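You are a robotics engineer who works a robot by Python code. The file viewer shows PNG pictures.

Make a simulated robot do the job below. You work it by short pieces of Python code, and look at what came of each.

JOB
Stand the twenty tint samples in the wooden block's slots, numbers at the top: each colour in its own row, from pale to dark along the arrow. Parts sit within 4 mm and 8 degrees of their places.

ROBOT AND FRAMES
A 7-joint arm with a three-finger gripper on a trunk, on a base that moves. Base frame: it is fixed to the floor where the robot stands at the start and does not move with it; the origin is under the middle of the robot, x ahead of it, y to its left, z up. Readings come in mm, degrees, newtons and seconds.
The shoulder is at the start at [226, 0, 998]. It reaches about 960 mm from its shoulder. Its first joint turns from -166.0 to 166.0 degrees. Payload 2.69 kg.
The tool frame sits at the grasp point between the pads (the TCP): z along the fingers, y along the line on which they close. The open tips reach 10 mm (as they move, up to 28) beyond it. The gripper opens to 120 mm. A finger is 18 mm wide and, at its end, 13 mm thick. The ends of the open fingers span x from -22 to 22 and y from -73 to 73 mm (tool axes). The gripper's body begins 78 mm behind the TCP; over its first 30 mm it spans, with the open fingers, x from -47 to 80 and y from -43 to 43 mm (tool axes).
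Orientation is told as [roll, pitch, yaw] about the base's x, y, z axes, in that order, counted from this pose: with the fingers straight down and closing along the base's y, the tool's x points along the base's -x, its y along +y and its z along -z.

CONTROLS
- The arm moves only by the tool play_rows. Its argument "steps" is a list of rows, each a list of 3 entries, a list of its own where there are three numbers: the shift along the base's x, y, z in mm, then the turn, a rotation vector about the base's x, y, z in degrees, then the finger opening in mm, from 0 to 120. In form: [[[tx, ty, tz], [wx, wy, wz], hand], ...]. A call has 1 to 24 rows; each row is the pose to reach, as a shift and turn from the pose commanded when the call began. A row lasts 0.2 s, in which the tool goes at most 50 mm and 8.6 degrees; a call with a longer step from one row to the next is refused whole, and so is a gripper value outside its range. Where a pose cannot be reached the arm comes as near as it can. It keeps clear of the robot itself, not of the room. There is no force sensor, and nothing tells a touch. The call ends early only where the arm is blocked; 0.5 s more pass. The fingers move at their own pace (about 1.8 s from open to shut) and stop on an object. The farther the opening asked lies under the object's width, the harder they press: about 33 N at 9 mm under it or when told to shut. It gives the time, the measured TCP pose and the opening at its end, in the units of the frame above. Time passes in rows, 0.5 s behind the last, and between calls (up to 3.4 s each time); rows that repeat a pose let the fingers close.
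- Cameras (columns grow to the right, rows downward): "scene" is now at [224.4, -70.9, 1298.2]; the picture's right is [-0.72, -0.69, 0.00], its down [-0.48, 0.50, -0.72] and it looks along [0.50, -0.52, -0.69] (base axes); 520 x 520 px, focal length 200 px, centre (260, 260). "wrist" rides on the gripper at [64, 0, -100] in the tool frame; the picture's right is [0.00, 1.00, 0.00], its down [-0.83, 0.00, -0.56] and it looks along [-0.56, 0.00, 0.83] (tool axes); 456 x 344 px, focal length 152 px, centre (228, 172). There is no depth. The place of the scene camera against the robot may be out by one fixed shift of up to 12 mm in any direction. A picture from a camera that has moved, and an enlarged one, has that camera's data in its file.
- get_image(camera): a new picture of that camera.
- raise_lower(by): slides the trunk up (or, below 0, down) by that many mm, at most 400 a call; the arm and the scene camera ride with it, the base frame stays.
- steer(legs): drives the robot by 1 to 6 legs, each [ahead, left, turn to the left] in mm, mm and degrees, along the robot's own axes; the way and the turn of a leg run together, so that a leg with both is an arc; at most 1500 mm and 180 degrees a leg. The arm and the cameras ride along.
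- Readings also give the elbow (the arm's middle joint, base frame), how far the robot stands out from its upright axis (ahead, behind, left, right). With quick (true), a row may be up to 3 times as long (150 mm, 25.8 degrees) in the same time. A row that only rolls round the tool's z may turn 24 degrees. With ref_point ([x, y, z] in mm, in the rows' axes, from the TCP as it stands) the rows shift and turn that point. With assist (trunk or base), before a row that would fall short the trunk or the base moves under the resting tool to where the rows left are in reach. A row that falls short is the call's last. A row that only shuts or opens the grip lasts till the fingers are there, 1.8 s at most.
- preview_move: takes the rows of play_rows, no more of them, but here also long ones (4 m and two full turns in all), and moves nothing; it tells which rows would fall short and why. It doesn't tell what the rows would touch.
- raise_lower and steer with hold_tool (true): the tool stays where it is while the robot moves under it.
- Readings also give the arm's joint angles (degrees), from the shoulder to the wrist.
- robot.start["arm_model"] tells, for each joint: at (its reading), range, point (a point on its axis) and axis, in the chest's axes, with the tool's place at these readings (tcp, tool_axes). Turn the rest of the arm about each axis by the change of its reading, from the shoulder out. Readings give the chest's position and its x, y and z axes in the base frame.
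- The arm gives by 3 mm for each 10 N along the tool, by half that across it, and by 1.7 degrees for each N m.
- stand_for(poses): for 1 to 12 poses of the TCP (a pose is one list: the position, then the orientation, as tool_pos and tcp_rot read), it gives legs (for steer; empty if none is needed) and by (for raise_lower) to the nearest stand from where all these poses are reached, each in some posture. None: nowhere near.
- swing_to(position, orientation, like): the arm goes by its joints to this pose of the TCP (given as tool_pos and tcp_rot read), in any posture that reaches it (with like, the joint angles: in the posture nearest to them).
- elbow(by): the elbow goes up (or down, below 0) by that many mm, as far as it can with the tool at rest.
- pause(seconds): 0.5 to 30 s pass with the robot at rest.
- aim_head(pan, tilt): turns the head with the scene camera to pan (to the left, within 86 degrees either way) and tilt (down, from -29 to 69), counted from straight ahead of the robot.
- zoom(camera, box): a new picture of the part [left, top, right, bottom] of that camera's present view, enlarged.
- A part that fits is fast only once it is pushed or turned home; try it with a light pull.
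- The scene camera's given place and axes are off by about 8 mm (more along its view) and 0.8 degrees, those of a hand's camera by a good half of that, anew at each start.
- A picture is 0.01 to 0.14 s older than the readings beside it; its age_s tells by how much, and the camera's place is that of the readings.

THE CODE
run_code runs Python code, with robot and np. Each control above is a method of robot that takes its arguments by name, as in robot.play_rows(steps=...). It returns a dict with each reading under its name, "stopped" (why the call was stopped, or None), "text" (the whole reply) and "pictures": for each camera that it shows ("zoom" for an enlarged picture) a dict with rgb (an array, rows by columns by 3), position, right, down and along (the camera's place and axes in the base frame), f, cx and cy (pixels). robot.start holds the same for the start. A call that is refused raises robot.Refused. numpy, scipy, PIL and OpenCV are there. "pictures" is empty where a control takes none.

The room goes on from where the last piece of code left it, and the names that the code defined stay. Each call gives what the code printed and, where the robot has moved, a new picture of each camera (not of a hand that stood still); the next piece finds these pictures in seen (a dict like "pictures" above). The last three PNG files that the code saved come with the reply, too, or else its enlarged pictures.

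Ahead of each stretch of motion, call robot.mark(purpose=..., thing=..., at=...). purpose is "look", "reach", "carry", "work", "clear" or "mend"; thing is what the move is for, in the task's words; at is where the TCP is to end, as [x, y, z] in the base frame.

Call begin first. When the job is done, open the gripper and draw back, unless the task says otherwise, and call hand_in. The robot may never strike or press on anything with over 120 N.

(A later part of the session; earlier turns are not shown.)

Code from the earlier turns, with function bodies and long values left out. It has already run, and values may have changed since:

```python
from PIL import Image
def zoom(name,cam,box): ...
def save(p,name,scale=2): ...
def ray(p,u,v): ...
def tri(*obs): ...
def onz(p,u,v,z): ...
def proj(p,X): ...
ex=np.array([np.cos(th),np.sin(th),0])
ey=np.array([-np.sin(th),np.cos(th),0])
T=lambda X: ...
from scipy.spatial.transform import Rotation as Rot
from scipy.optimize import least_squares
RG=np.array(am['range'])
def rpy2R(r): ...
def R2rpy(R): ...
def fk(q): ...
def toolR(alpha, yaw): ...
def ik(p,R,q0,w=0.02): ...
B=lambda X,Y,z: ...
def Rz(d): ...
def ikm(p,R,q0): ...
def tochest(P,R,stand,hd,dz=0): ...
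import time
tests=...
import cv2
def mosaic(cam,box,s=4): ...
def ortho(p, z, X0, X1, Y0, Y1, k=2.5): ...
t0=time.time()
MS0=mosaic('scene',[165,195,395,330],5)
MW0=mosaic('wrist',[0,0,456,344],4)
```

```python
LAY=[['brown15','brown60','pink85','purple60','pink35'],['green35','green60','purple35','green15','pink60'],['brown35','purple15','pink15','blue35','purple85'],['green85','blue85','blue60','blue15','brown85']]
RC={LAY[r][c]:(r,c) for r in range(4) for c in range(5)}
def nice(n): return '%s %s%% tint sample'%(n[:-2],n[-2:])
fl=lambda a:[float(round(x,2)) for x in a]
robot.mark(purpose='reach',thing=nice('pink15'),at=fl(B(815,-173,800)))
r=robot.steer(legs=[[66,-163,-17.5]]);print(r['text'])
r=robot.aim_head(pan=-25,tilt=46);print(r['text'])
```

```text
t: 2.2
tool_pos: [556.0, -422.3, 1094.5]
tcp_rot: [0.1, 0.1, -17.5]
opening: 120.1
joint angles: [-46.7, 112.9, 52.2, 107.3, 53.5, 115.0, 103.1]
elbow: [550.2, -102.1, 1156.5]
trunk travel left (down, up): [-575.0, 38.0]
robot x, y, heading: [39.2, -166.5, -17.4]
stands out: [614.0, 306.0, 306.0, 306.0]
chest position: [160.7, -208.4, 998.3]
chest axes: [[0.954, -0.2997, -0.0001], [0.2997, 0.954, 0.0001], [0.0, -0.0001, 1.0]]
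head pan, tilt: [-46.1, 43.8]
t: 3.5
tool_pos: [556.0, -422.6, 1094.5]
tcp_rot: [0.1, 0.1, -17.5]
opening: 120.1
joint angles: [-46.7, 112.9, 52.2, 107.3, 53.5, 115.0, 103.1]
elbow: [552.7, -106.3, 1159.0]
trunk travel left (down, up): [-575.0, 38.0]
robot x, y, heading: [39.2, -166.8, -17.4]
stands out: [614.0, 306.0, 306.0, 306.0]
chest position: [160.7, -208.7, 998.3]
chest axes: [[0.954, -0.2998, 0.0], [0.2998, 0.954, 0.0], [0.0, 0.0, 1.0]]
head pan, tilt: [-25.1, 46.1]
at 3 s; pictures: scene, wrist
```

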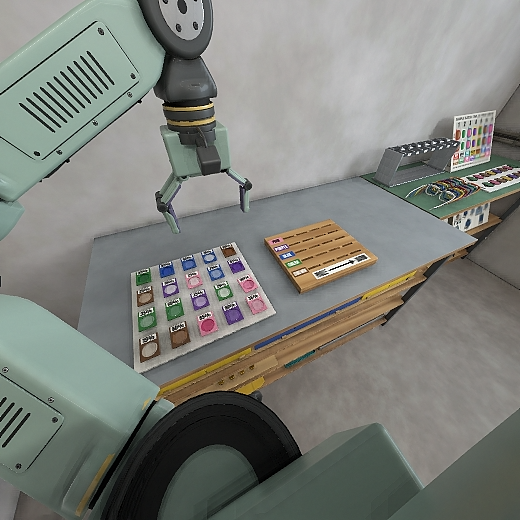

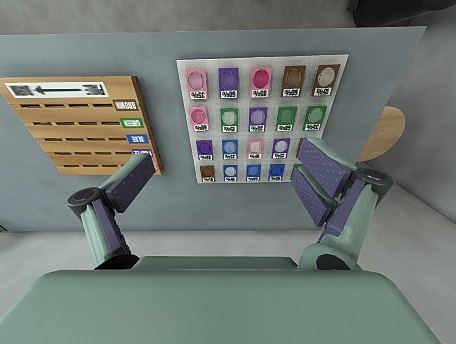

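```python
MS1=mosaic('scene',[120,205,385,385],5)
MW1=mosaic('wrist',[0,0,456,258],4)
Image.fromarray(ortho(MW1,779,570,940,-380,30)).save('a.png')
Image.fromarray(ortho(MW1,785,595,890,-805,-460,3)).save('b.png')
Image.fromarray(ortho(MS1,785,595,890,-805,-460,3)).save('c.png')
```

```text
at 3 s; pictures: a.png, b.png, c.png
```

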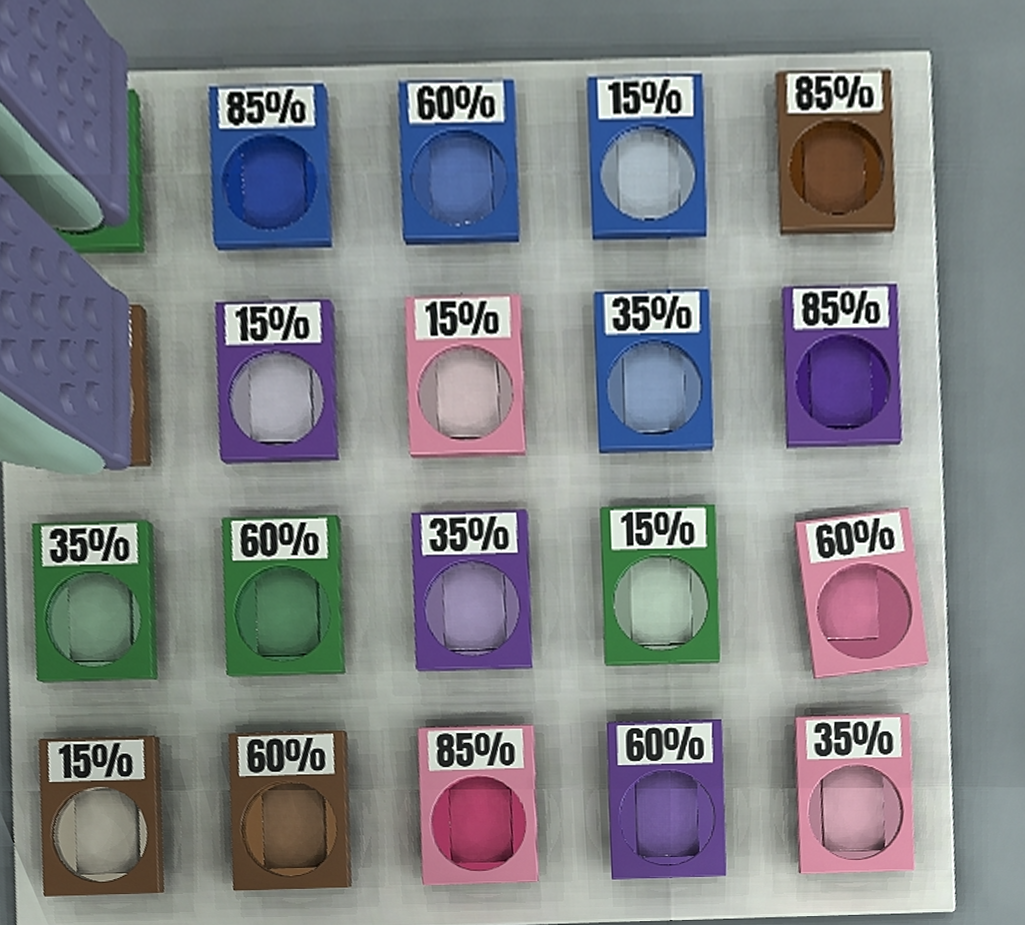

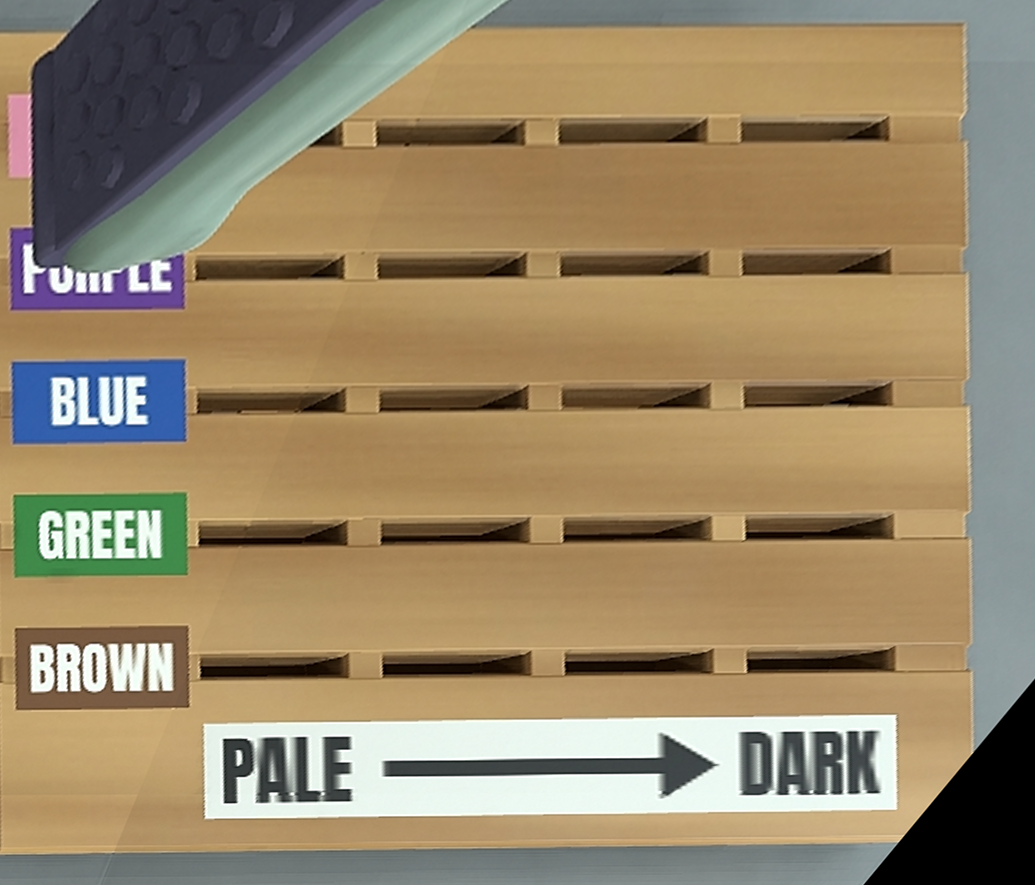

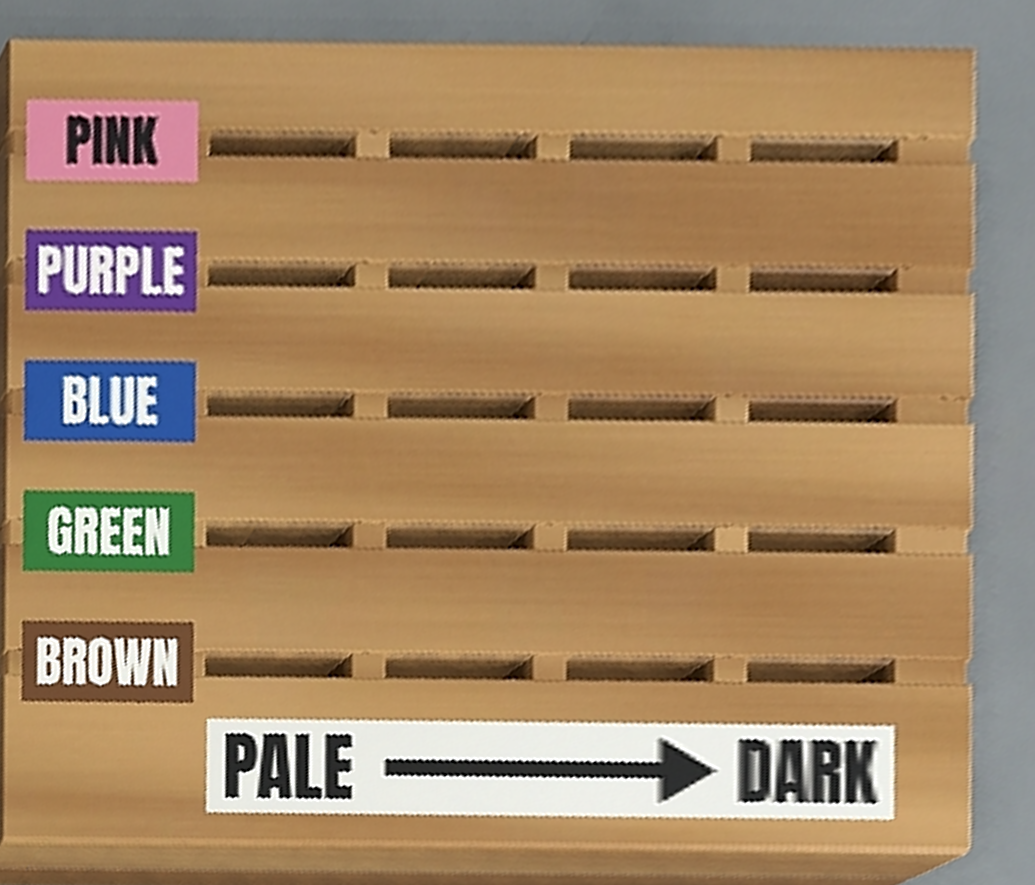

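```python
CAMT=np.array([64,0,-100.])
def gray(im): return cv2.cvtColor(im,cv2.COLOR_RGB2GRAY).astype(np.float32)
def patch(p,C,yaw,hx,hy,k):
    # top view patch about world point C; rows go from far to near
    e1=np.array([np.cos(np.radians(yaw)),np.sin(np.radians(yaw)),0]);e2=np.array([-e1[1],e1[0],0])
    a=hx-(np.arange(int(round(2*hx*k)))+.5)/k;b=hy-(np.arange(int(round(2*hy*k)))+.5)/k
    AA,BB=np.meshgrid(a,b,indexing='ij')
    Pw=C+AA[...,None]*e1+BB[...,None]*e2
    uv=proj(p,Pw.reshape(-1,3)).reshape(AA.shape+(2,)).astype(np.float32)-.5
    sc_=np.linalg.norm(uv[len(a)//2,len(b)//2+1]-uv[len(a)//2,len(b)//2])
    src=p['rgb']
    if sc_>1.5: src=cv2.GaussianBlur(src,(0,0),sc_*0.35)
    return cv2.remap(src,uv[...,0],uv[...,1],cv2.INTER_CUBIC),e1,e2
def match(p,tmpl,C,yaw,search,k=4):
    hx,hy=tmpl.shape[0]/2/k,tmpl.shape[1]/2/k
    if (C-p['position'])@p['along']<20: return None,-1
    im,e1,e2=patch(p,C,yaw,hx+search,hy+search,k)
    g=lambda a:cv2.GaussianBlur(gray(a),(0,0),1.2)
    m=cv2.matchTemplate(g(im),g(tmpl),cv2.TM_CCOEFF_NORMED)
    i,j=np.unravel_index(m.argmax(),m.shape)
    if i in(0,m.shape[0]-1) or j in(0,m.shape[1]-1): return None,-1
    di=.5*(m[i-1,j]-m[i+1,j])/(m[i-1,j]-2*m[i,j]+m[i+1,j]);dj=.5*(m[i,j-1]-m[i,j+1])/(m[i,j-1]-2*m[i,j]+m[i,j+1])
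    return C+(search-(i+di)/k)*e1+(search-(j+dj)/k)*e2,m[i,j]
# label centres as seen in the head view MS0
FE={}
for n,(r_,c_) in RC.items():
    u=[139,323,509,696,878][c_]-r_*1.2;v=[729,518,309,98][r_]
    if n=='pink60':u,v=887,530
    FE[n]=dict(P=B(940-v/2.5,30-u/2.5,779),g='s',h=(9,20))
for n,(u,v) in dict(Lpink=(136,142),Lpurple=(136,272),Lblue=(135,402),Lgreen=(135,532),Lbrown=(134,662),pale=(312,767),tip=(700,771),dark=(835,773)).items():
    FE[n]=dict(P=B(890-v/3,-460-u/3,785),g='b',h=(16,30) if n[0]=='L' else (18,24))
for n,f_ in FE.items(): f_['t']=patch(MS0,f_['P'],-17.6,*f_['h'],4)[0]
VIEWS=[dict(p=MS0,cam='s',st=0),dict(p=MW0,cam='w',st=0),dict(p=MS1,cam='s',st=1),dict(p=MW1,cam='w',st=1)]
for V in VIEWS:
    V['obs']={}
    for n,f_ in FE.items():
        C,sco=match(V['p'],f_['t'],f_['P'],-17.6 if V['cam']=='s' else -16.5,24)
        if sco>0.8: V['obs'][n]=proj(V['p'],C)[0]
        if sco>0.8 and n in('brown15','pink35','brown85','Lblue','dark'):print(n,round(sco,2),T(C-f_['P']))
    print(len(V['obs']))
```

```text
brown15 1.0 [0. 0. 0.]
pink35 1.0 [-0.  0.  0.]
brown85 1.0 [-0.  0.  0.]
Lblue 1.0 [-0. -0.  0.]
dark 1.0 [-0. -0.  0.]
28
brown15 0.94 [-5.1  2.2  0. ]
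pink35 0.96 [ 1.7 -1.5  0. ]
brown85 0.95 [6.3 4.4 0. ]
Lblue 1.0 [-5.9 10.4  0. ]
21
brown15 0.99 [0.5 7.5 0. ]
pink35 0.98 [0.6 7.4 0. ]
brown85 0.94 [0.9 7.  0. ]
Lblue 0.98 [0.3 8.4 0. ]
dark 0.99 [0.2 8.1 0. ]
28
brown15 0.91 [-11.6  17.3   0. ]
pink35 0.96 [-4.4 11.3  0. ]
brown85 0.93 [ 1.8 17.   0. ]
Lblue 0.97 [ 0.1 12.   0. ]
dark 0.97 [3.1 7.4 0. ]
24
at 3 s; pictures: none, as the robot has not moved
```

```python
def inimg(p,C,m=25):
    if (C-p['position'])@p['along']<20:return False
    u,v=proj(p,C)[0];H,W=p['rgb'].shape[:2];return m<u<W-m and m<v<H-m
for V in VIEWS: V['obs']={n:uv for n,uv in V['obs'].items() if inimg(V['p'],onz(V['p'],*uv,780),20)}
def camR(p): return np.stack([p['right'],p['down'],p['along']],1)
def corr(p,m,extra=None):
    # m: shift (mm) and turn (deg) in the camera's own axes
    R=camR(p);U,_,Vt=np.linalg.svd(R);R=U@Vt
    pos=p['position']+R@m[:3];R=R@Rot.from_rotvec(np.radians(m[3:6])).as_matrix()
    if extra is not None:
        pos=pos+extra[:3];R=Rot.from_rotvec(np.radians(extra[3:6])).as_matrix()@R
    q=dict(p);q.update(position=pos,right=R[:,0],down=R[:,1],along=R[:,2]);return q
NM=list(FE)
def BA(VIEWS,x0=None,verbose=True):
    nV=len(VIEWS);nF=len(NM)
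    def unpack(x):
        return dict(mw=x[0:6],ms=x[6:12],sh=x[12:15],b0=x[15:18],zs=x[18],zb=x[19],xy=x[20:20+2*nF].reshape(-1,2),e=x[20+2*nF:].reshape(nV,6))
    def cams(u):
        out=[]
        for i,V in enumerate(VIEWS):
            e=u['e'][i].copy()
            if V['cam']=='s': e[:3]+=Rz(-17.5*V['st'])@u['sh']
            q=corr(V['p'],u['mw'] if V['cam']=='w' else u['ms'],e)
            if V['st']==0:
                R_=Rz(u['b0'][2]);q['position']=R_@q['position']+np.r_[u['b0'][:2],0]
                for k in('right','down','along'):q[k]=R_@q[k]
            out.append(q)
        return out
    def pts(u): return {n:np.r_[u['xy'][i],u['zs'] if FE[n]['g']=='s' else u['zb']] for i,n in enumerate(NM)}
    def f(x):
        u=unpack(x);P=pts(u);res=[]
        for V,q in zip(VIEWS,cams(u)):
            ns=list(V['obs'])
            if ns: res.append(((proj(q,np.array([P[n] for n in ns]))-np.array([V['obs'][n] for n in ns]))/0.6).ravel())
        res+= [u['mw']/np.array([3,3,4,.5,.5,.5]),u['ms']/np.array([6,6,10,.8,.8,.8]),u['sh']/7,u['b0']/np.array([2,2,.2]),(u['e']/np.array([.5,.5,.5,.1,.1,.1])).ravel()]
        return np.concatenate(res)
    x=np.zeros(20+2*nF+6*nV);x[18]=FE['pink15']['P'][2];x[19]=FE['tip']['P'][2];x[20:20+2*nF]=np.array([FE[n]['P'][:2] for n in NM]).ravel()
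    r=least_squares(f,x,loss='soft_l1',f_scale=2.0,x_scale='jac')
    u=unpack(r.x);sd=unpack(np.sqrt(np.diag(np.linalg.inv(r.jac.T@r.jac))))
    P=pts(u);Q=cams(u)
    if verbose:
        with np.printoptions(precision=2):
            for k in('mw','ms','sh','b0','zs','zb'):print(k,np.round(u[k],2),'+-',np.round(sd[k],2))
            for i,(V,q) in enumerate(zip(VIEWS,Q)):
                d=np.array([proj(q,P[n])[0]-V['obs'][n] for n in V['obs']])
                print(V['cam'],len(d),'rms',np.sqrt((d**2).mean()).round(2),'max',abs(d).max().round(1),u['e'][i])
    return u,P,Q
U,PP,QQ=BA(VIEWS)
for n in NM:print(n,T(PP[n]))
```

```text
mw [ 0.58 -0.02  0.21  0.05 -0.5   0.25] +- [2.81 2.88 3.78 0.15 0.2  0.27]
ms [ 2.42  0.09 -2.36  0.22 -0.77 -0.52] +- [3.2  4.2  4.92 0.13 0.25 0.24]
sh [-0.2  -2.38  0.6 ] +- [3.73 3.68 5.36]
b0 [-0.21  0.04 -0.  ] +- [1.58 1.92 0.1 ]
zs 798.65 +- 5.05
zb 807.67 +- 5.0
s 28 rms 0.02 max 0.0 [0.   0.03 0.   0.   0.   0.01]
w 17 rms 0.03 max 0.1 [-0.02 -0.03  0.02  0.   -0.01 -0.  ]
s 28 rms 0.02 max 0.1 [-0.02 -0.04  0.   -0.   -0.    0.  ]
w 24 rms 0.02 max 0.1 [ 0.03  0.03 -0.02 -0.01  0.02 -0.01]
brown15 [636.2 -21.6 798.7]
brown60 [637.3 -93.  798.7]
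pink85 [ 638.5 -165.2  798.7]
purple60 [ 639.6 -237.7  798.7]
pink35 [ 640.7 -308.3  798.7]
green35 [718.4 -19.9 798.7]
green60 [719.5 -91.3 798.7]
purple35 [ 720.7 -163.5  798.7]
green15 [ 721.8 -236.1  798.7]
pink60 [ 718.3 -310.7  798.7]
brown35 [800.  -18.1 798.7]
purple15 [801.1 -89.6 798.7]
pink15 [ 802.2 -161.8  798.7]
blue35 [ 803.3 -234.5  798.7]
purple85 [ 804.5 -305.1  798.7]
green85 [882.4 -16.3 798.7]
blue85 [883.5 -87.9 798.7]
blue60 [ 884.6 -160.2  798.7]
blue15 [ 885.8 -232.8  798.7]
brown85 [ 886.9 -303.6  798.7]
Lpink [ 829.  -481.3  807.7]
Lpurple [ 787.  -481.8  807.7]
Lblue [ 745.  -482.   807.7]
Lgreen [ 703.  -482.5  807.7]
Lbrown [ 661.1 -482.6  807.7]
pale [ 628.1 -540.1  807.7]
tip [ 628.8 -664.6  807.7]
dark [ 628.9 -707.8  807.7]
at 3 s; pictures: none, as the robot has not moved
```

```python
YM=-16.6;YB=-17.05
def e12(yaw): return np.array([np.cos(np.radians(yaw)),np.sin(np.radians(yaw)),0]),np.array([-np.sin(np.radians(yaw)),np.cos(np.radians(yaw)),0])
UP=np.array([0,0,1.])
Rp=toolR(20,YM)
tipc=PP['pink15']-8*e12(YM)[0]-5.5*UP
tcp=tipc-28*Rp[:,2]
hov=tcp-85*Rp[:,2]
ch=np.array(r['chest position']);Rc=np.array(r['chest axes']).T
q,e=ikm(Rc.T@(hov-ch),Rc.T@Rp,np.array([-55,105,95,95,65,97,-30.]));print(q,e,hov,R2rpy(Rp))
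robot.mark(purpose='reach',thing=nice('pink15'),at=fl(tcp))
r=robot.swing_to(position=fl(hov),orientation=fl(R2rpy(Rp)),like=fl(q));print(r['text'])
```

```text
[-37.9 109.6  96.2  76.3  56.9 104.5 -39.5] 0.005157728589658311 [ 745.8 -404.3  899.3] [  0.  -20.  163.4]
t: 6.7
tool_pos: [747.1, -404.0, 899.1]
tcp_rot: [0.0, -20.2, 163.2]
opening: 120.1
joint angles: [-37.5, 110.0, 96.8, 75.9, 56.3, 104.4, -39.1]
elbow: [585.8, -154.1, 1113.0]
trunk travel left (down, up): [-575.0, 38.0]
robot x, y, heading: [39.2, -166.8, -17.4]
stands out: [885.0, 306.0, 306.0, 306.0]
chest position: [160.7, -208.6, 997.8]
chest axes: [[0.954, -0.2998, 0.0001], [0.2998, 0.954, -0.0001], [0.0, 0.0001, 1.0]]
head pan, tilt: [-25.1, 46.1]
at 7 s; pictures: scene, wrist
```

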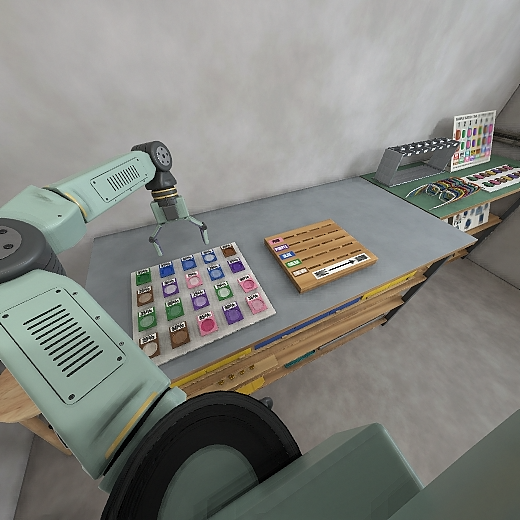

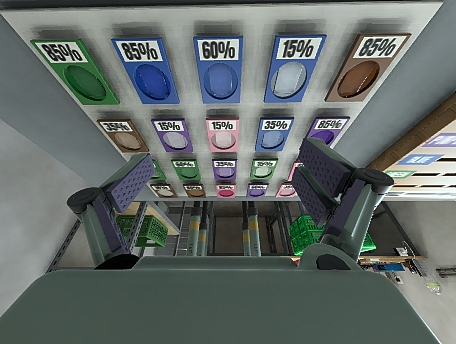

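```python
MW2=mosaic('wrist',[0,0,456,258],4);R2=r
# sharper, metric templates from the corrected views
for n,f_ in FE.items():
    src=QQ[3] if n in VIEWS[3]['obs'] and n not in('Lpurple','Lpink') else QQ[2]
    f_['P']=PP[n];f_['yaw']=(YM if f_['g']=='s' else YB)
    f_['h']=(6.5,17) if f_['g']=='s' else (14,28) if n[0]=='L' else (17,23)
    f_['t']=patch(src,PP[n],f_['yaw'],*f_['h'],6)[0]
def observe(V,q,names=None,search=6,thr=0.85):
    V['obs']={};V['sco']={}
    for n in (names or NM):
        f_=FE[n]
        if not inimg(q,f_['P'],40):continue
        C,sco=match(q,f_['t'],f_['P'],f_['yaw'],search,6)
        if sco>thr: V['obs'][n]=proj(q,C)[0];V['sco'][n]=sco
    return V
V=dict(p=MW2,cam='w',st=1);observe(V,corr(MW2,U['mw']),search=16,thr=0.8)
for n in V['obs']:print(n,round(V['sco'][n],2),T(onz(corr(MW2,U['mw']),*V['obs'][n],FE[n]['P'][2])-FE[n]['P']))
VIEWS.append(V)
U,PP,QQ=BA(VIEWS)
Image.fromarray(MW2['rgb'][:860,300:1524]).save('a.png')
```

```text
brown15 0.97 [-6.3  8.1  0. ]
brown60 0.97 [-5.8  7.4  0. ]
pink85 0.97 [-5.4  6.9  0. ]
purple60 0.97 [-5.2  6.5  0. ]
green60 0.98 [-5.1  7.5  0. ]
purple35 0.97 [-4.8  7.1  0. ]
green15 0.97 [-4.5  6.7  0. ]
brown35 0.97 [-4.7  8.2  0. ]
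purple15 0.96 [-4.5  7.6  0. ]
pink15 0.96 [-4.3  7.2  0. ]
blue35 0.97 [-4.   6.9  0. ]
purple85 0.96 [-3.8  6.7  0. ]
green85 0.97 [-4.1  8.3  0. ]
blue85 0.96 [-4.   7.7  0. ]
blue60 0.96 [-3.8  7.4  0. ]
blue15 0.95 [-3.6  7.1  0. ]
brown85 0.96 [-3.4  7.   0. ]
Lblue 0.96 [-3.6  6.1  0. ]
mw [ 3.89 -0.59 -0.73  0.1  -0.46  0.24] +- [0.8  2.29 2.51 0.09 0.16 0.18]
ms [ 1.8   0.28 -2.96  0.21 -0.82 -0.58] +- [3.05 4.18 4.77 0.11 0.19 0.18]
sh [-0.86 -0.29  0.57] +- [3.28 3.22 5.34]
b0 [ 0.16 -0.32  0.02] +- [1.43 1.37 0.09]
zs 799.72 +- 3.3
zb 808.73 +- 3.31
s 28 rms 0.02 max 0.0 [-0.01  0.02  0.01  0.   -0.   -0.  ]
w 17 rms 0.04 max 0.1 [ 0.02 -0.04  0.05 -0.02 -0.04  0.02]
s 28 rms 0.02 max 0.1 [ 0.   -0.03 -0.01 -0.   -0.    0.02]
w 24 rms 0.03 max 0.1 [-0.    0.09 -0.02 -0.02  0.02  0.04]
w 18 rms 0.04 max 0.1 [-0.01 -0.05 -0.03 -0.07 -0.01 -0.06]
at 7 s; pictures: a.png
```

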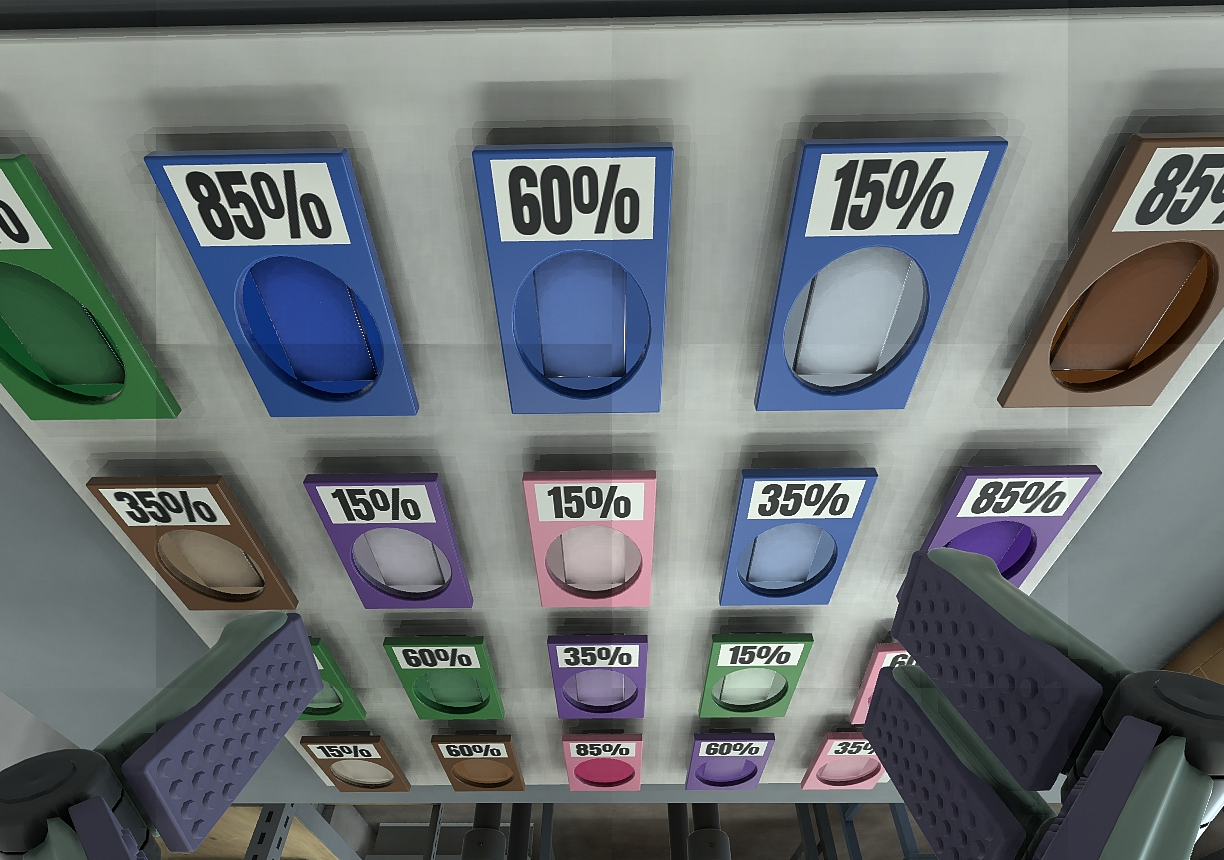

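```python
pa=zoom('pa','wrist',[96,142,176,202]);pb=zoom('pb','wrist',[280,130,376,202])
save(pa,'a.png');save(pb,'b.png')
im,_,_=patch(QQ[4],PP['blue60']-21*e12(YM)[0],YM,40,30,12);Image.fromarray(im).save('c.png')
```

```text
at 7 s; pictures: a.png, b.png, c.png
```

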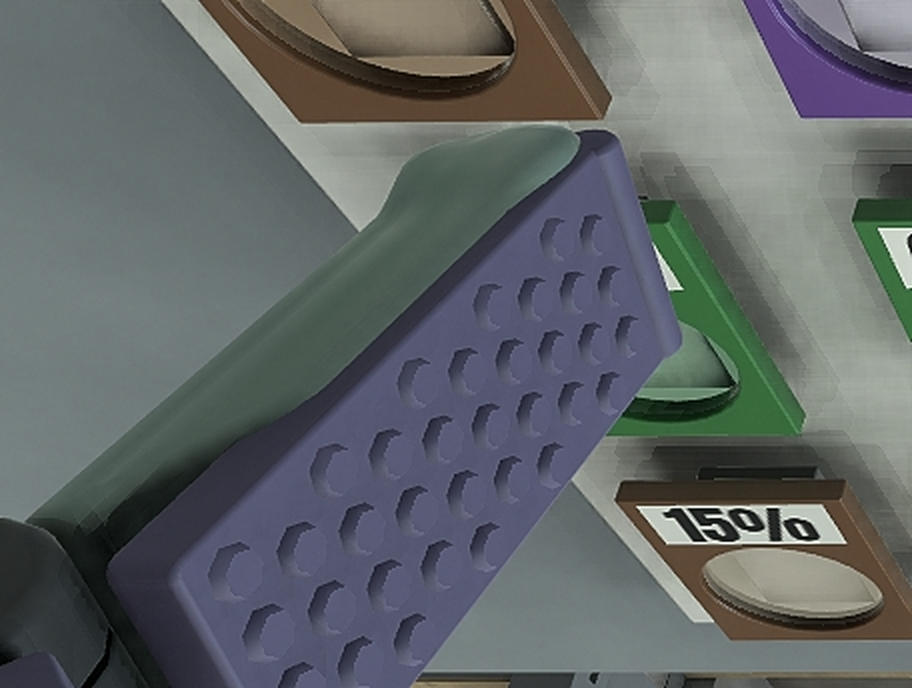

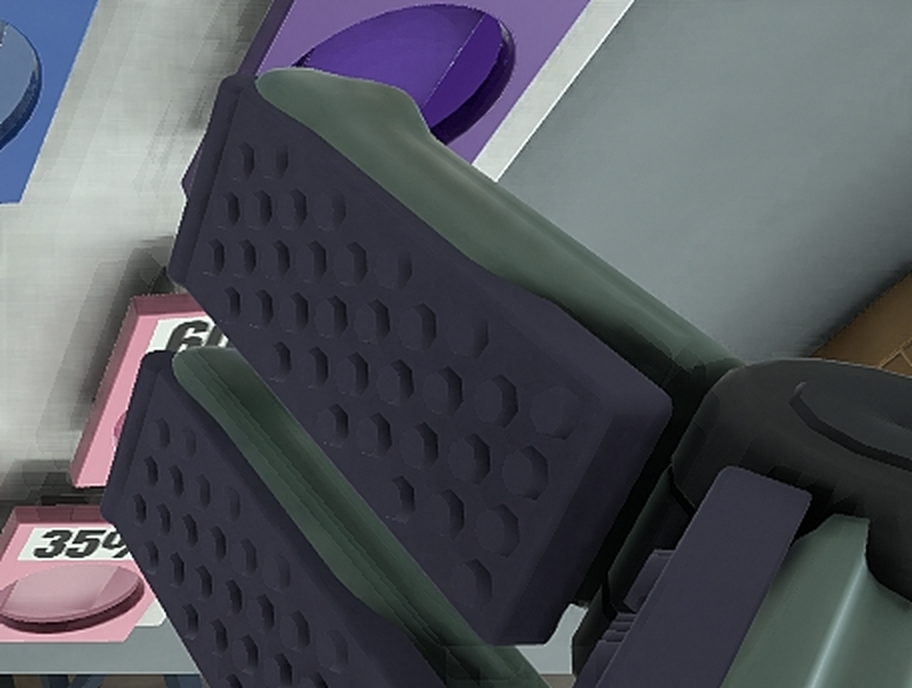

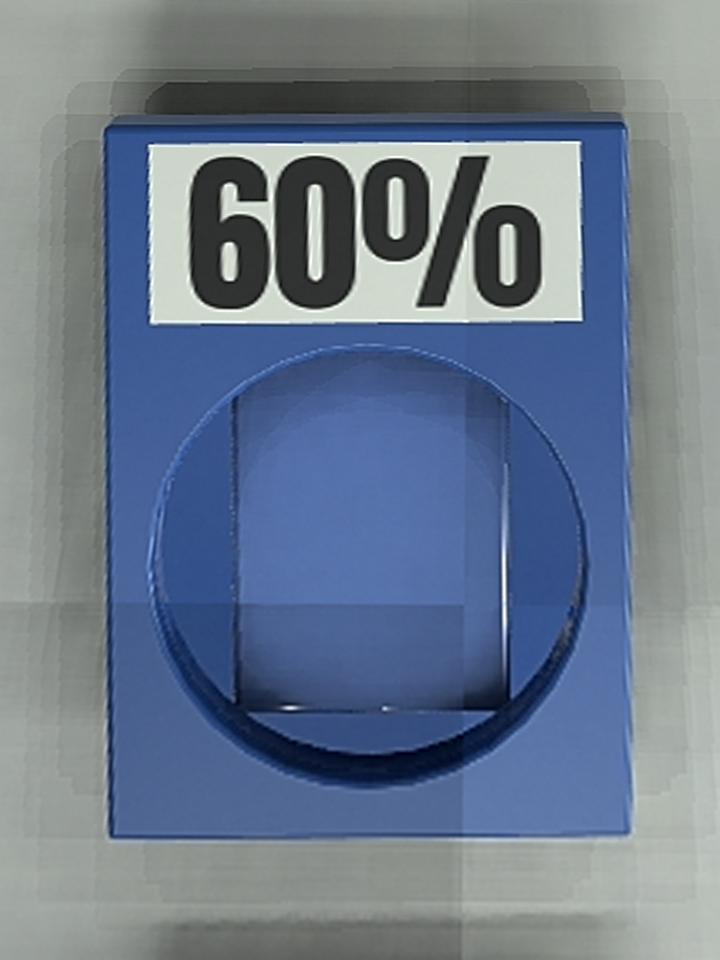

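```python
def toolpose(r): return np.array(r['tool_pos']),rpy2R(r['tcp_rot'])
tp,tR=toolpose(R2)
print('cam in tool',tR.T@(MW2['position']-tp),'\n',(tR.T@camR(MW2)).round(4).tolist())
for p_,uv,y in [(pa,(617,135),-60),(pa,(682,350),-60),(pa,(172,575),-60),(pb,(221,78),60),(pb,(167,280),60),(pb,(143,355),60),(pb,(99,515),60),(pb,(610,403),60)]:
    o,d=ray(corr(p_,U['mw']),uv[0]/2,uv[1]/2);o=tR.T@(o-tp);d=tR.T@d
    print(o+d*(y-o[1])/d[1], o+d*(y*1.017-o[1])/d[1])
def crop(q,C,h,s=4):
    u,v=proj(q,C)[0];l,t=int(u-h),int(v-h)
    M=np.array([[s,0,-l*s+(s-1)/2],[0,s,-t*s+(s-1)/2]],float)
    im=cv2.warpAffine(q['rgb'],M,(2*h*s,2*h*s),flags=cv2.INTER_CUBIC)
    o=dict(q);o.update(rgb=im,f=q['f']*s,cx=(q['cx']-l)*s,cy=(q['cy']-t)*s);return o
# mat corners in several views
e1,e2=e12(YM)
cs=[crop(QQ[i],PP['brown85']+e1*28-e2*38-15*UP,40,4) for i in (0,2,3,4)]+[crop(QQ[i],PP['pink35']-e1*72-e2*38-15*UP,40,4) for i in (0,1,2,3)]
Image.fromarray(np.vstack([np.hstack([c['rgb'] for c in cs[:4]]),np.hstack([c['rgb'] for c in cs[4:]])])).save('a.png')
```

```text
cam in tool [ 62.8   1.6 -99.1] 
 [[0.0065, -0.8313, -0.5558], [1.0, 0.0043, 0.0054], [-0.002, -0.5558, 0.8313]]
[  6.3 -60.   14.4] [  5.4 -61.   16.2]
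[-12.3 -60.   14. ] [-13.5 -61.   15.7]
[  7.5 -60.  -35.4] [  6.6 -61.  -34.4]
[23.  60.   6.5] [22.2 61.   8.4]
[ 5.7 60.   5.8] [ 4.6 61.   7.8]
[-1.9 60.   6.2] [-3.1 61.   8.2]
[-19.1  60.    5.9] [-20.6  61.    7.9]
[ 23.9  60.  -39.8] [ 23.2  61.  -38.7]
at 7 s; pictures: a.png
```

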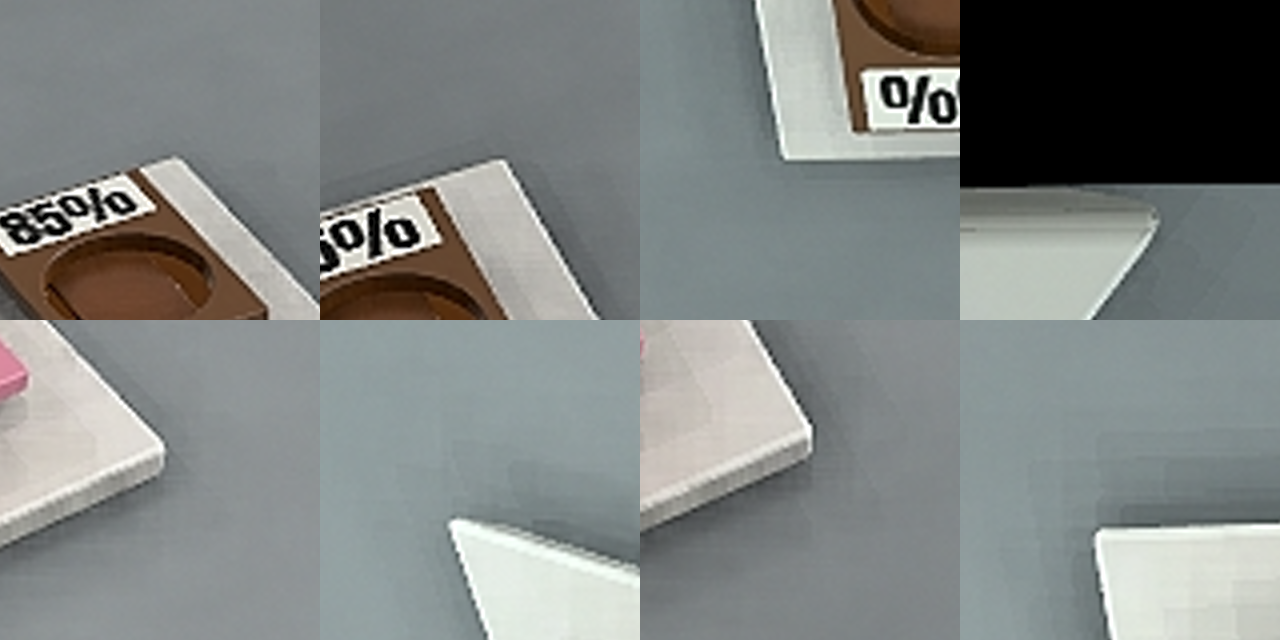

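```python
a_=np.arcsin(0.5558)
RCT=np.array([[0,1,0],[-np.cos(a_),0,-np.sin(a_)],[-np.sin(a_),0,np.cos(a_)]]).T
def tool_from_cam(p):
    R=camR(p);U_,_,Vt=np.linalg.svd(R);R=U_@Vt@RCT.T
    return p['position']-R@CAMT,R
for p_ in (MW0,MW1,MW2):
    a,b=tool_from_cam(p_);print(a,R2rpy(b).round(2).tolist())
tp,tR=tool_from_cam(MW2)
for p_,uv,y in [(pa,(617,135),-60),(pa,(682,350),-60),(pa,(172,575),-60),(pb,(221,78),60),(pb,(167,280),60),(pb,(143,355),60),(pb,(99,515),60),(pb,(610,403),60)]:
    o,d=ray(corr(p_,U['mw']),uv[0]/2,uv[1]/2);o=tR.T@(o-tp);d=tR.T@d
    print(o+d*(y-o[1])/d[1], o+d*(y*1.017-o[1])/d[1])
X,er=tri((cs[0],177,157),(cs[1],504-320,159),(cs[2],783-640,160),(cs[3],1158-960,228));print(T(X),np.array(er))
X,er=tri((cs[4],165,448-320),(cs[5],450-320,521-320),(cs[6],812-640,428-320),(cs[7],1095-960,532-320));print(T(X),np.array(er))
for k in range(2):
    rr=robot.get_image(camera='wrist');print({a:b for a,b in rr.items() if a not in('pictures',)},rr['pictures']['wrist']['position'])
print(MW2['position'])
```

```text
[ 567.2  -88.3 1093. ] [-0.06, 0.01, 0.15]
[ 555.9 -424.8 1093.1] [-0.02, -0.06, -17.28]
[ 745.1 -405.7  898.6] [-0.02, -20.2, 163.6]
[  9.8 -60.    9.7] [  8.9 -61.   11.4]
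[ -8.1 -60.    9. ] [ -9.3 -61.   10.8]
[ 10.9 -60.  -38.4] [ 10.  -61.  -37.5]
[22.3 60.   9.6] [21.5 61.  11.6]
[ 4.2 60.   9.2] [ 3.1 61.  11.2]
[-3.7 60.   9.7] [-5.  61.  11.7]
[-21.8  60.    9.6] [-23.4  61.   11.6]
[ 23.4  60.  -38.5] [ 22.6  61.  -37.4]
[ 911.5 -340.5  786. ] [0.2 0.2 0.2 0.2]
[ 573.5 -348.   786.1] [0.2 0.1 0.5 0.2]
{'stopped': None, 'text': 'taken', 'taken': ''} [ 835.8 -432.4  970.4]
{'stopped': None, 'text': 'taken', 'taken': ''} [ 835.8 -432.4  970.4]
[ 835.8 -432.4  970.4]
at 7 s; pictures: none, as the robot has not moved
```

```python
def plane_patch(p,C,ua,va,ha,hb,k):
    # picture of the plane through C: up along ua, left along va
    a=ha-(np.arange(int(2*ha*k))+.5)/k;b=hb-(np.arange(int(2*hb*k))+.5)/k
    AA,BB=np.meshgrid(a,b,indexing='ij');Pw=C+AA[...,None]*ua+BB[...,None]*va
    uv=proj(p,Pw.reshape(-1,3)).reshape(AA.shape+(2,)).astype(np.float32)-.5
    return cv2.remap(p['rgb'],uv[...,0],uv[...,1],cv2.INTER_CUBIC)
def ticks(im,k,step=5):
    im=im.copy();H,W=im.shape[:2]
    for i in range(-40,41):
        y=int(round(H/2-i*step*k));x=int(round(W/2-i*step*k))
        if 0<=y<H:cv2.line(im,(0,y),(14 if i else 30,y),(255,0,0),1)
        if 0<=x<W:cv2.line(im,(x,0),(x,14 if i else 30),(255,0,0),1)
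    return im
e1,e2=e12(YM)
q6=corr(mosaic('wrist',[60,40,136,97],6),U['mw'],U['e'][4])
C=PP['green85']-21*e1-22*e2
i1=ticks(plane_patch(q6,C,UP,e1,12,36,14),14,2)
b1,b2=e12(YB)
C=PP['Lgreen']-b2*110
i2=ticks(patch(QQ[3],C,YB,12,42,12)[0],12,2)
i3=ticks(patch(QQ[3],PP['Lbrown']-b2*110,YB,12,42,12)[0],12,2)
i4=ticks(plane_patch(QQ[3],PP['Lgreen']+b2*32.5-15*UP,UP,b1,20,42,12),12,2)
Image.fromarray(np.vstack([i1,i2,i3,i4])).save('a.png')
Image.fromarray(ticks(patch(QQ[3],PP['Lblue']-b2*120-b1*10,YB,140,165,3.5)[0],3.5,10)).save('b.png')
```

```text
at 7 s; pictures: a.png, b.png
```

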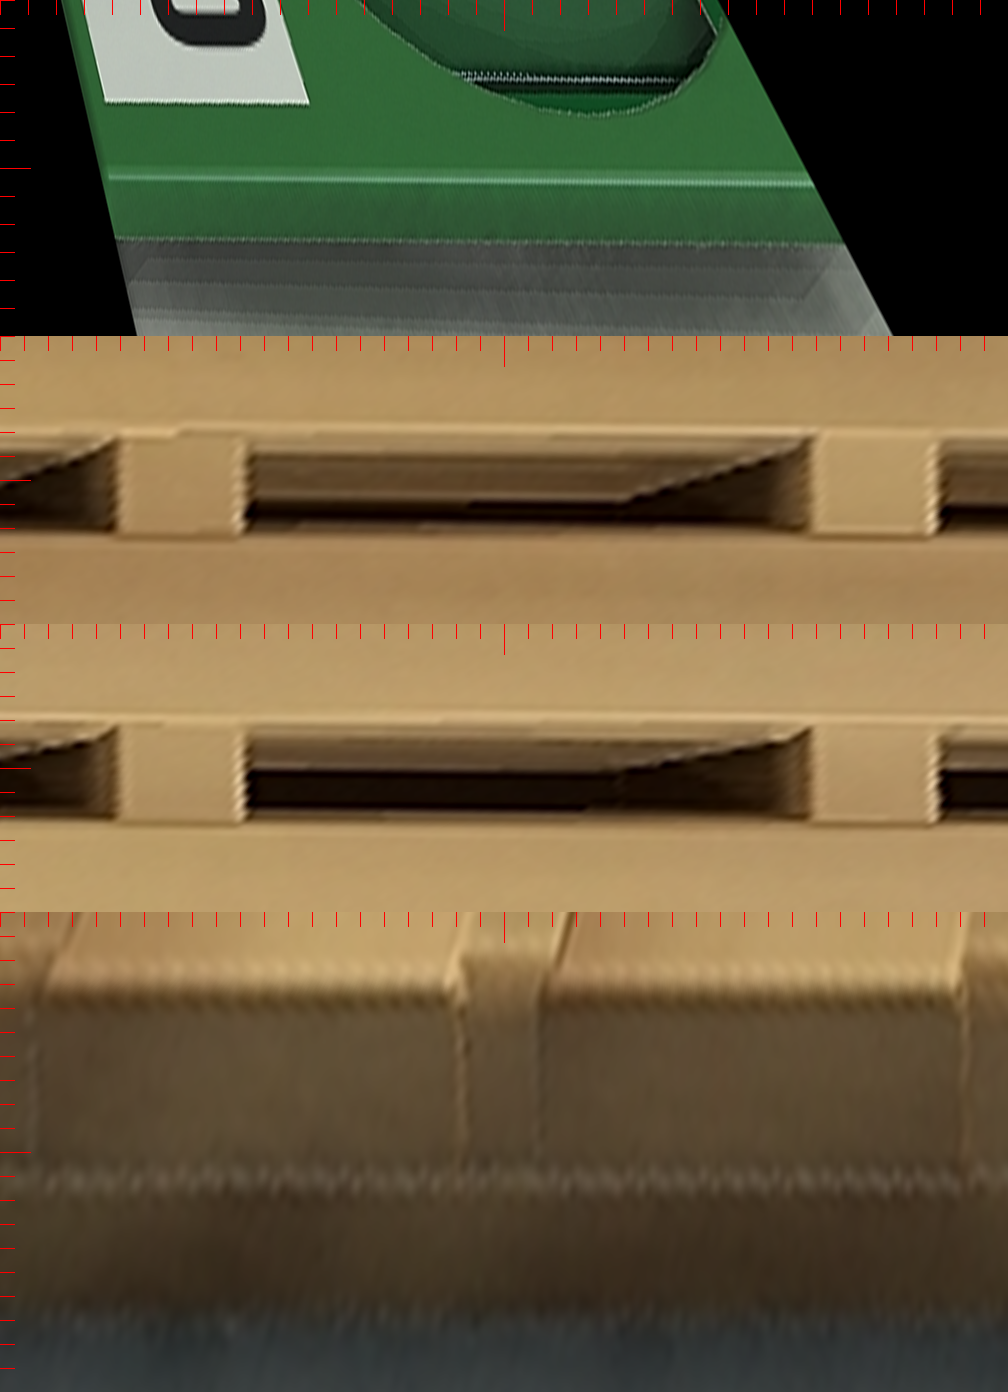

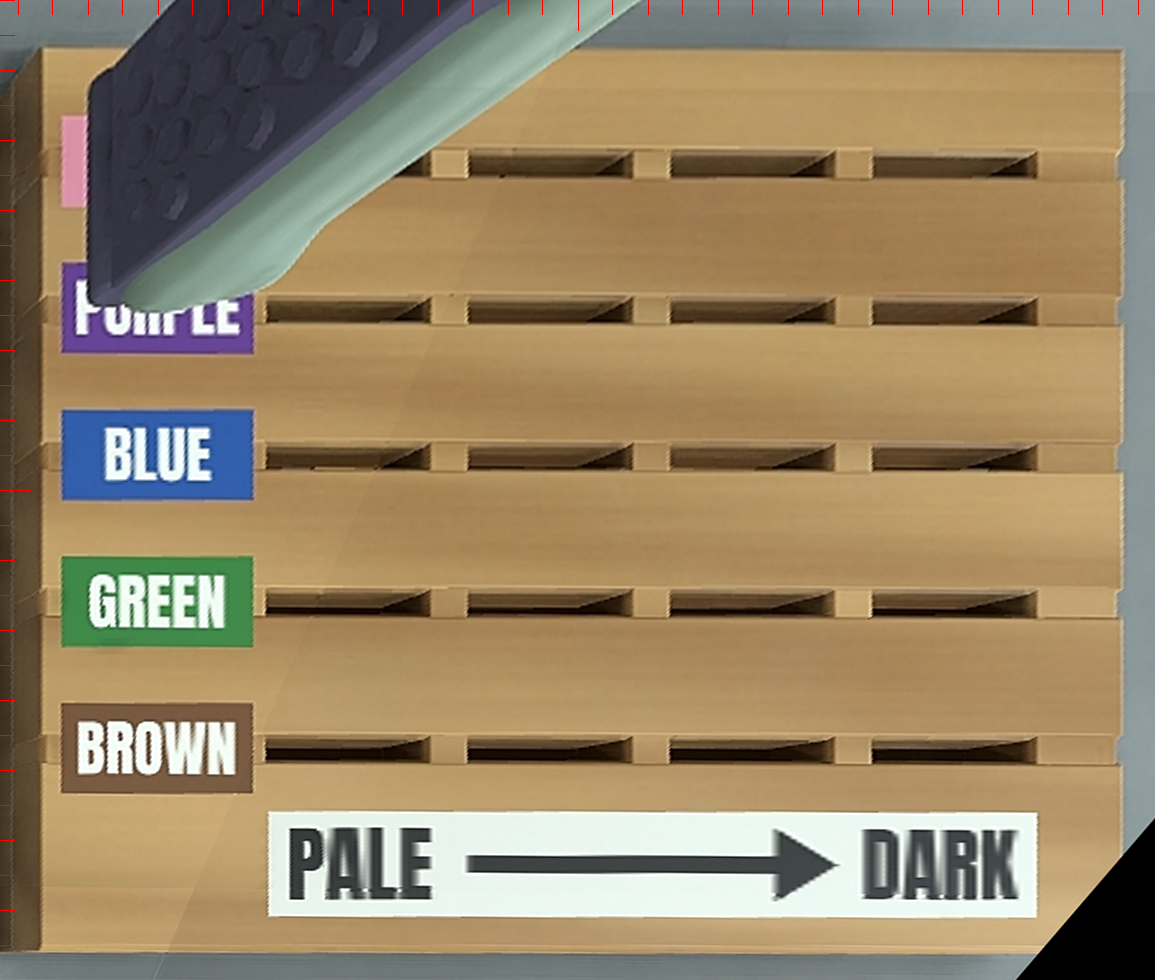

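```python
from scipy.ndimage import map_coordinates,gaussian_filter1d
def find_edges(q,Pw,Tw,search,img=None,sig=1.2,half=3):
    # Pw: points on model edges, Tw: their tangents; gives edge pixels, normals, strength
    img=q['rgb'].astype(np.float32) if img is None else img
    uv=proj(q,Pw);t=proj(q,Pw+0.2*Tw)-uv;t/=np.linalg.norm(t,axis=1)[:,None];n=np.stack([-t[:,1],t[:,0]],1)
    s=np.arange(-search-4,search+4.01,.5);al=np.arange(-half,half+1)
    G=uv[:,None,None,:]+s[None,:,None,None]*n[:,None,None,:]+al[None,None,:,None]*t[:,None,None,:]-.5
    H,W=img.shape[:2];ok=(G[...,0].min((1,2))>0)&(G[...,0].max((1,2))<W-1)&(G[...,1].min((1,2))>0)&(G[...,1].max((1,2))<H-1)
    prof=np.stack([map_coordinates(img[...,c],[G[...,1],G[...,0]],order=1,mode='nearest').mean(2) for c in range(img.shape[2])],-1)
    g=np.linalg.norm(gaussian_filter1d(prof,sig*2,axis=1,order=1),axis=2)*2
    g[:,:7]=0;g[:,-7:]=0
    wgt=np.exp(-.5*(s/(search*0.9))**2)
    i=(g*wgt).argmax(1);k=np.arange(len(i));i=np.clip(i,1,len(s)-2)
    den=g[k,i-1]-2*g[k,i]+g[k,i+1];d=np.where(den<-1e-6,.5*(g[k,i-1]-g[k,i+1])/np.minimum(den,-1e-6),0)
    off=s[i]+np.clip(d,-1,1)*.5
    return uv+off[:,None]*n,n,np.where(ok&(i>7)&(i<len(s)-8),g[k,i],0)
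SM=dict(W=21.9,bot=-29.8,lw=18.0,lt=28.1,lb=13.1)
def sample_model(SM=SM):
    P=[];Tn=[];tag=[]
    def seg(a,b,n,t):
        a=np.array(a,float);b=np.array(b,float)
        for w in np.linspace(0,1,n):P.append(np.r_[a+w*(b-a),0]);Tn.append(np.r_[(b-a)/np.linalg.norm(b-a),0]);tag.append(t)
    seg((SM['lt'],-16.5),(SM['lt'],16.5),20,'lt');seg((SM['lb'],-16.5),(SM['lb'],16.5),20,'lb')
    seg((14.5,SM['lw']),(26.7,SM['lw']),12,'ll');seg((14.5,-SM['lw']),(26.7,-SM['lw']),12,'lr')
    seg((SM['bot'],-19),(SM['bot'],19),24,'bot')
    seg((-28,SM['W']),(0,SM['W']),16,'l');seg((-28,-SM['W']),(0,-SM['W']),16,'r')
    return np.array(P),np.array(Tn),np.array(tag)
def fit_rigid(q,model,C,R,sig,searches=(12,5,3),use=None,minstr=3,C0=None,R0_=None):
    # sig: priors on shift (mm) and turn (deg) in the model's axes
    P,Tn,tag=model
    if use is not None:
        m=np.isin(tag,use);P,Tn,tag=P[m],Tn[m],tag[m]
    C0=C.copy() if C0 is None else C0;R0_=R.copy() if R0_ is None else R0_
    img=q['rgb'].astype(np.float32);x=np.r_[R0_.T@(C-C0),np.degrees(Rot.from_matrix(R0_.T@R).as_rotvec())]
    pose=lambda x:(C0+R0_@x[:3],R0_@Rot.from_rotvec(np.radians(x[3:])).as_matrix())
    for se in searches:
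        C,R=pose(x);uv,n,st=find_edges(q,C+P@R.T,Tn@R.T,se,img);ok=st>minstr
        def f(x):
            C,R=pose(x);return np.r_[((proj(q,C+P[ok]@R.T)-uv[ok])*n[ok]).sum(1)/.5,x/np.array(sig)]
        r=least_squares(f,x,loss='cauchy' if se<8 else 'soft_l1',f_scale=1.5);x=r.x
    C,R=pose(x);res=r.fun[:-6]*.5
    info={t:(int((tag[ok]==t).sum()),round(float(np.median(res[tag[ok]==t])),2)) for t in np.unique(tag[ok])}
    return dict(C=C,R=R,x=x,info=info,rms=float(np.sqrt(np.median(res**2))),uv=uv[ok],res=res,tag=tag[ok],inl=int((abs(res)<1).sum()),n=len(P))
SP={}
for n in RC:
    yaw=YM+(6 if n=='pink60' else 0);e1,e2=e12(yaw)
    C=PP[n]-20.6*e1;out=[]
    for vi in (3,4,2):
        if n not in VIEWS[vi]['obs']:continue
        F=fit_rigid(QQ[vi],sample_model(),C,Rz(yaw),[3,3,.01,.01,.01,3],searches=(3,2,2),use=['lt','lb','ll','lr'])
        out.append(np.r_[T(F['C'])[:2],yaw+F['x'][5]])
        if n not in SP:SP[n]=dict(C=F['C'],yaw=yaw+F['x'][5])
    print(n,np.array(out).round(1).tolist())
for n in ('blue60','blue15','pink15'):
    F=fit_rigid(QQ[4],sample_model(),SP[n]['C'],Rz(SP[n]['yaw']),[3,3,.01,.01,.01,3],searches=(4,3,3));print(n,F['x'],F['info'])
```

```text
brown15 [[612.8, -19.1, -16.2], [613.2, -19.2, -16.0], [612.8, -19.2, -16.2]]
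brown60 [[614.5, -91.0, -16.2], [614.7, -91.0, -16.2], [614.4, -91.0, -16.2]]
pink85 [[616.9, -162.6, -17.0], [617.6, -162.8, -16.3], [616.2, -162.9, -16.2]]
purple60 [[617.7, -234.7, -16.3], [618.7, -234.5, -16.7], [617.6, -234.8, -16.2]]
pink35 [[619.9, -306.1, -17.5], [619.3, -306.7, -15.9]]
green35 [[694.7, -17.3, -16.3], [694.5, -17.4, -16.1]]
green60 [[696.3, -89.1, -16.3], [696.4, -89.1, -16.4], [696.1, -89.3, -16.0]]
purple35 [[697.9, -161.0, -16.3], [698.2, -161.0, -16.2], [697.6, -161.1, -16.0]]
green15 [[699.5, -232.8, -16.5], [699.8, -232.8, -16.5], [699.2, -233.0, -16.0]]
pink60 [[696.5, -309.2, -11.8], [695.7, -309.7, -10.5]]
brown35 [[776.5, -15.5, -16.2], [776.2, -15.6, -16.0]]
purple15 [[777.9, -87.4, -16.0], [778.1, -87.3, -16.2], [777.7, -87.5, -15.8]]
pink15 [[779.9, -159.2, -16.1], [779.8, -159.2, -16.2], [779.7, -159.4, -15.8]]
blue35 [[781.0, -231.2, -15.8], [781.4, -231.0, -16.1], [780.8, -231.2, -15.8]]
purple85 [[782.7, -302.9, -16.2], [783.0, -302.8, -16.2], [782.4, -303.0, -15.9]]
green85 [[859.9, -13.6, -16.2], [857.6, -13.9, -15.7]]
blue85 [[859.3, -85.6, -15.9], [861.1, -85.5, -16.2], [859.2, -85.7, -15.6]]
blue60 [[861.0, -157.4, -16.1], [861.6, -157.3, -16.2], [860.8, -157.6, -15.6]]
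blue15 [[862.5, -229.4, -15.7], [863.2, -229.2, -16.2], [862.5, -229.4, -15.7]]
brown85 [[864.1, -301.0, -16.3], [864.8, -301.0, -16.2], [863.9, -301.1, -15.9]]
blue60 [ 0.6  0.1  0.  -0.   0.  -0.1] {np.str_('bot'): (24, 0.34), np.str_('l'): (16, -0.19), np.str_('lb'): (20, -0.06), np.str_('ll'): (12, -0.02), np.str_('lr'): (12, 0.07), np.str_('lt'): (20, -0.14), np.str_('r'): (16, 0.21)}
blue15 [ 0.7  0.2 -0.   0.   0.  -0.5] {np.str_('bot'): (24, 0.13), np.str_('l'): (16, -1.18), np.str_('lb'): (20, -0.03), np.str_('ll'): (12, -0.01), np.str_('lr'): (12, 0.08), np.str_('lt'): (20, -0.08), np.str_('r'): (16, 2.01)}
pink15 [-0.1  0.1 -0.  -0.  -0.  -0.2] {np.str_('bot'): (24, -0.01), np.str_('l'): (16, -1.48), np.str_('lb'): (20, 0.01), np.str_('ll'): (12, -0.04), np.str_('lr'): (12, 0.1), np.str_('lt'): (19, 0.08), np.str_('r'): (16, 0.05)}
at 7 s; pictures: none, as the robot has not moved
```

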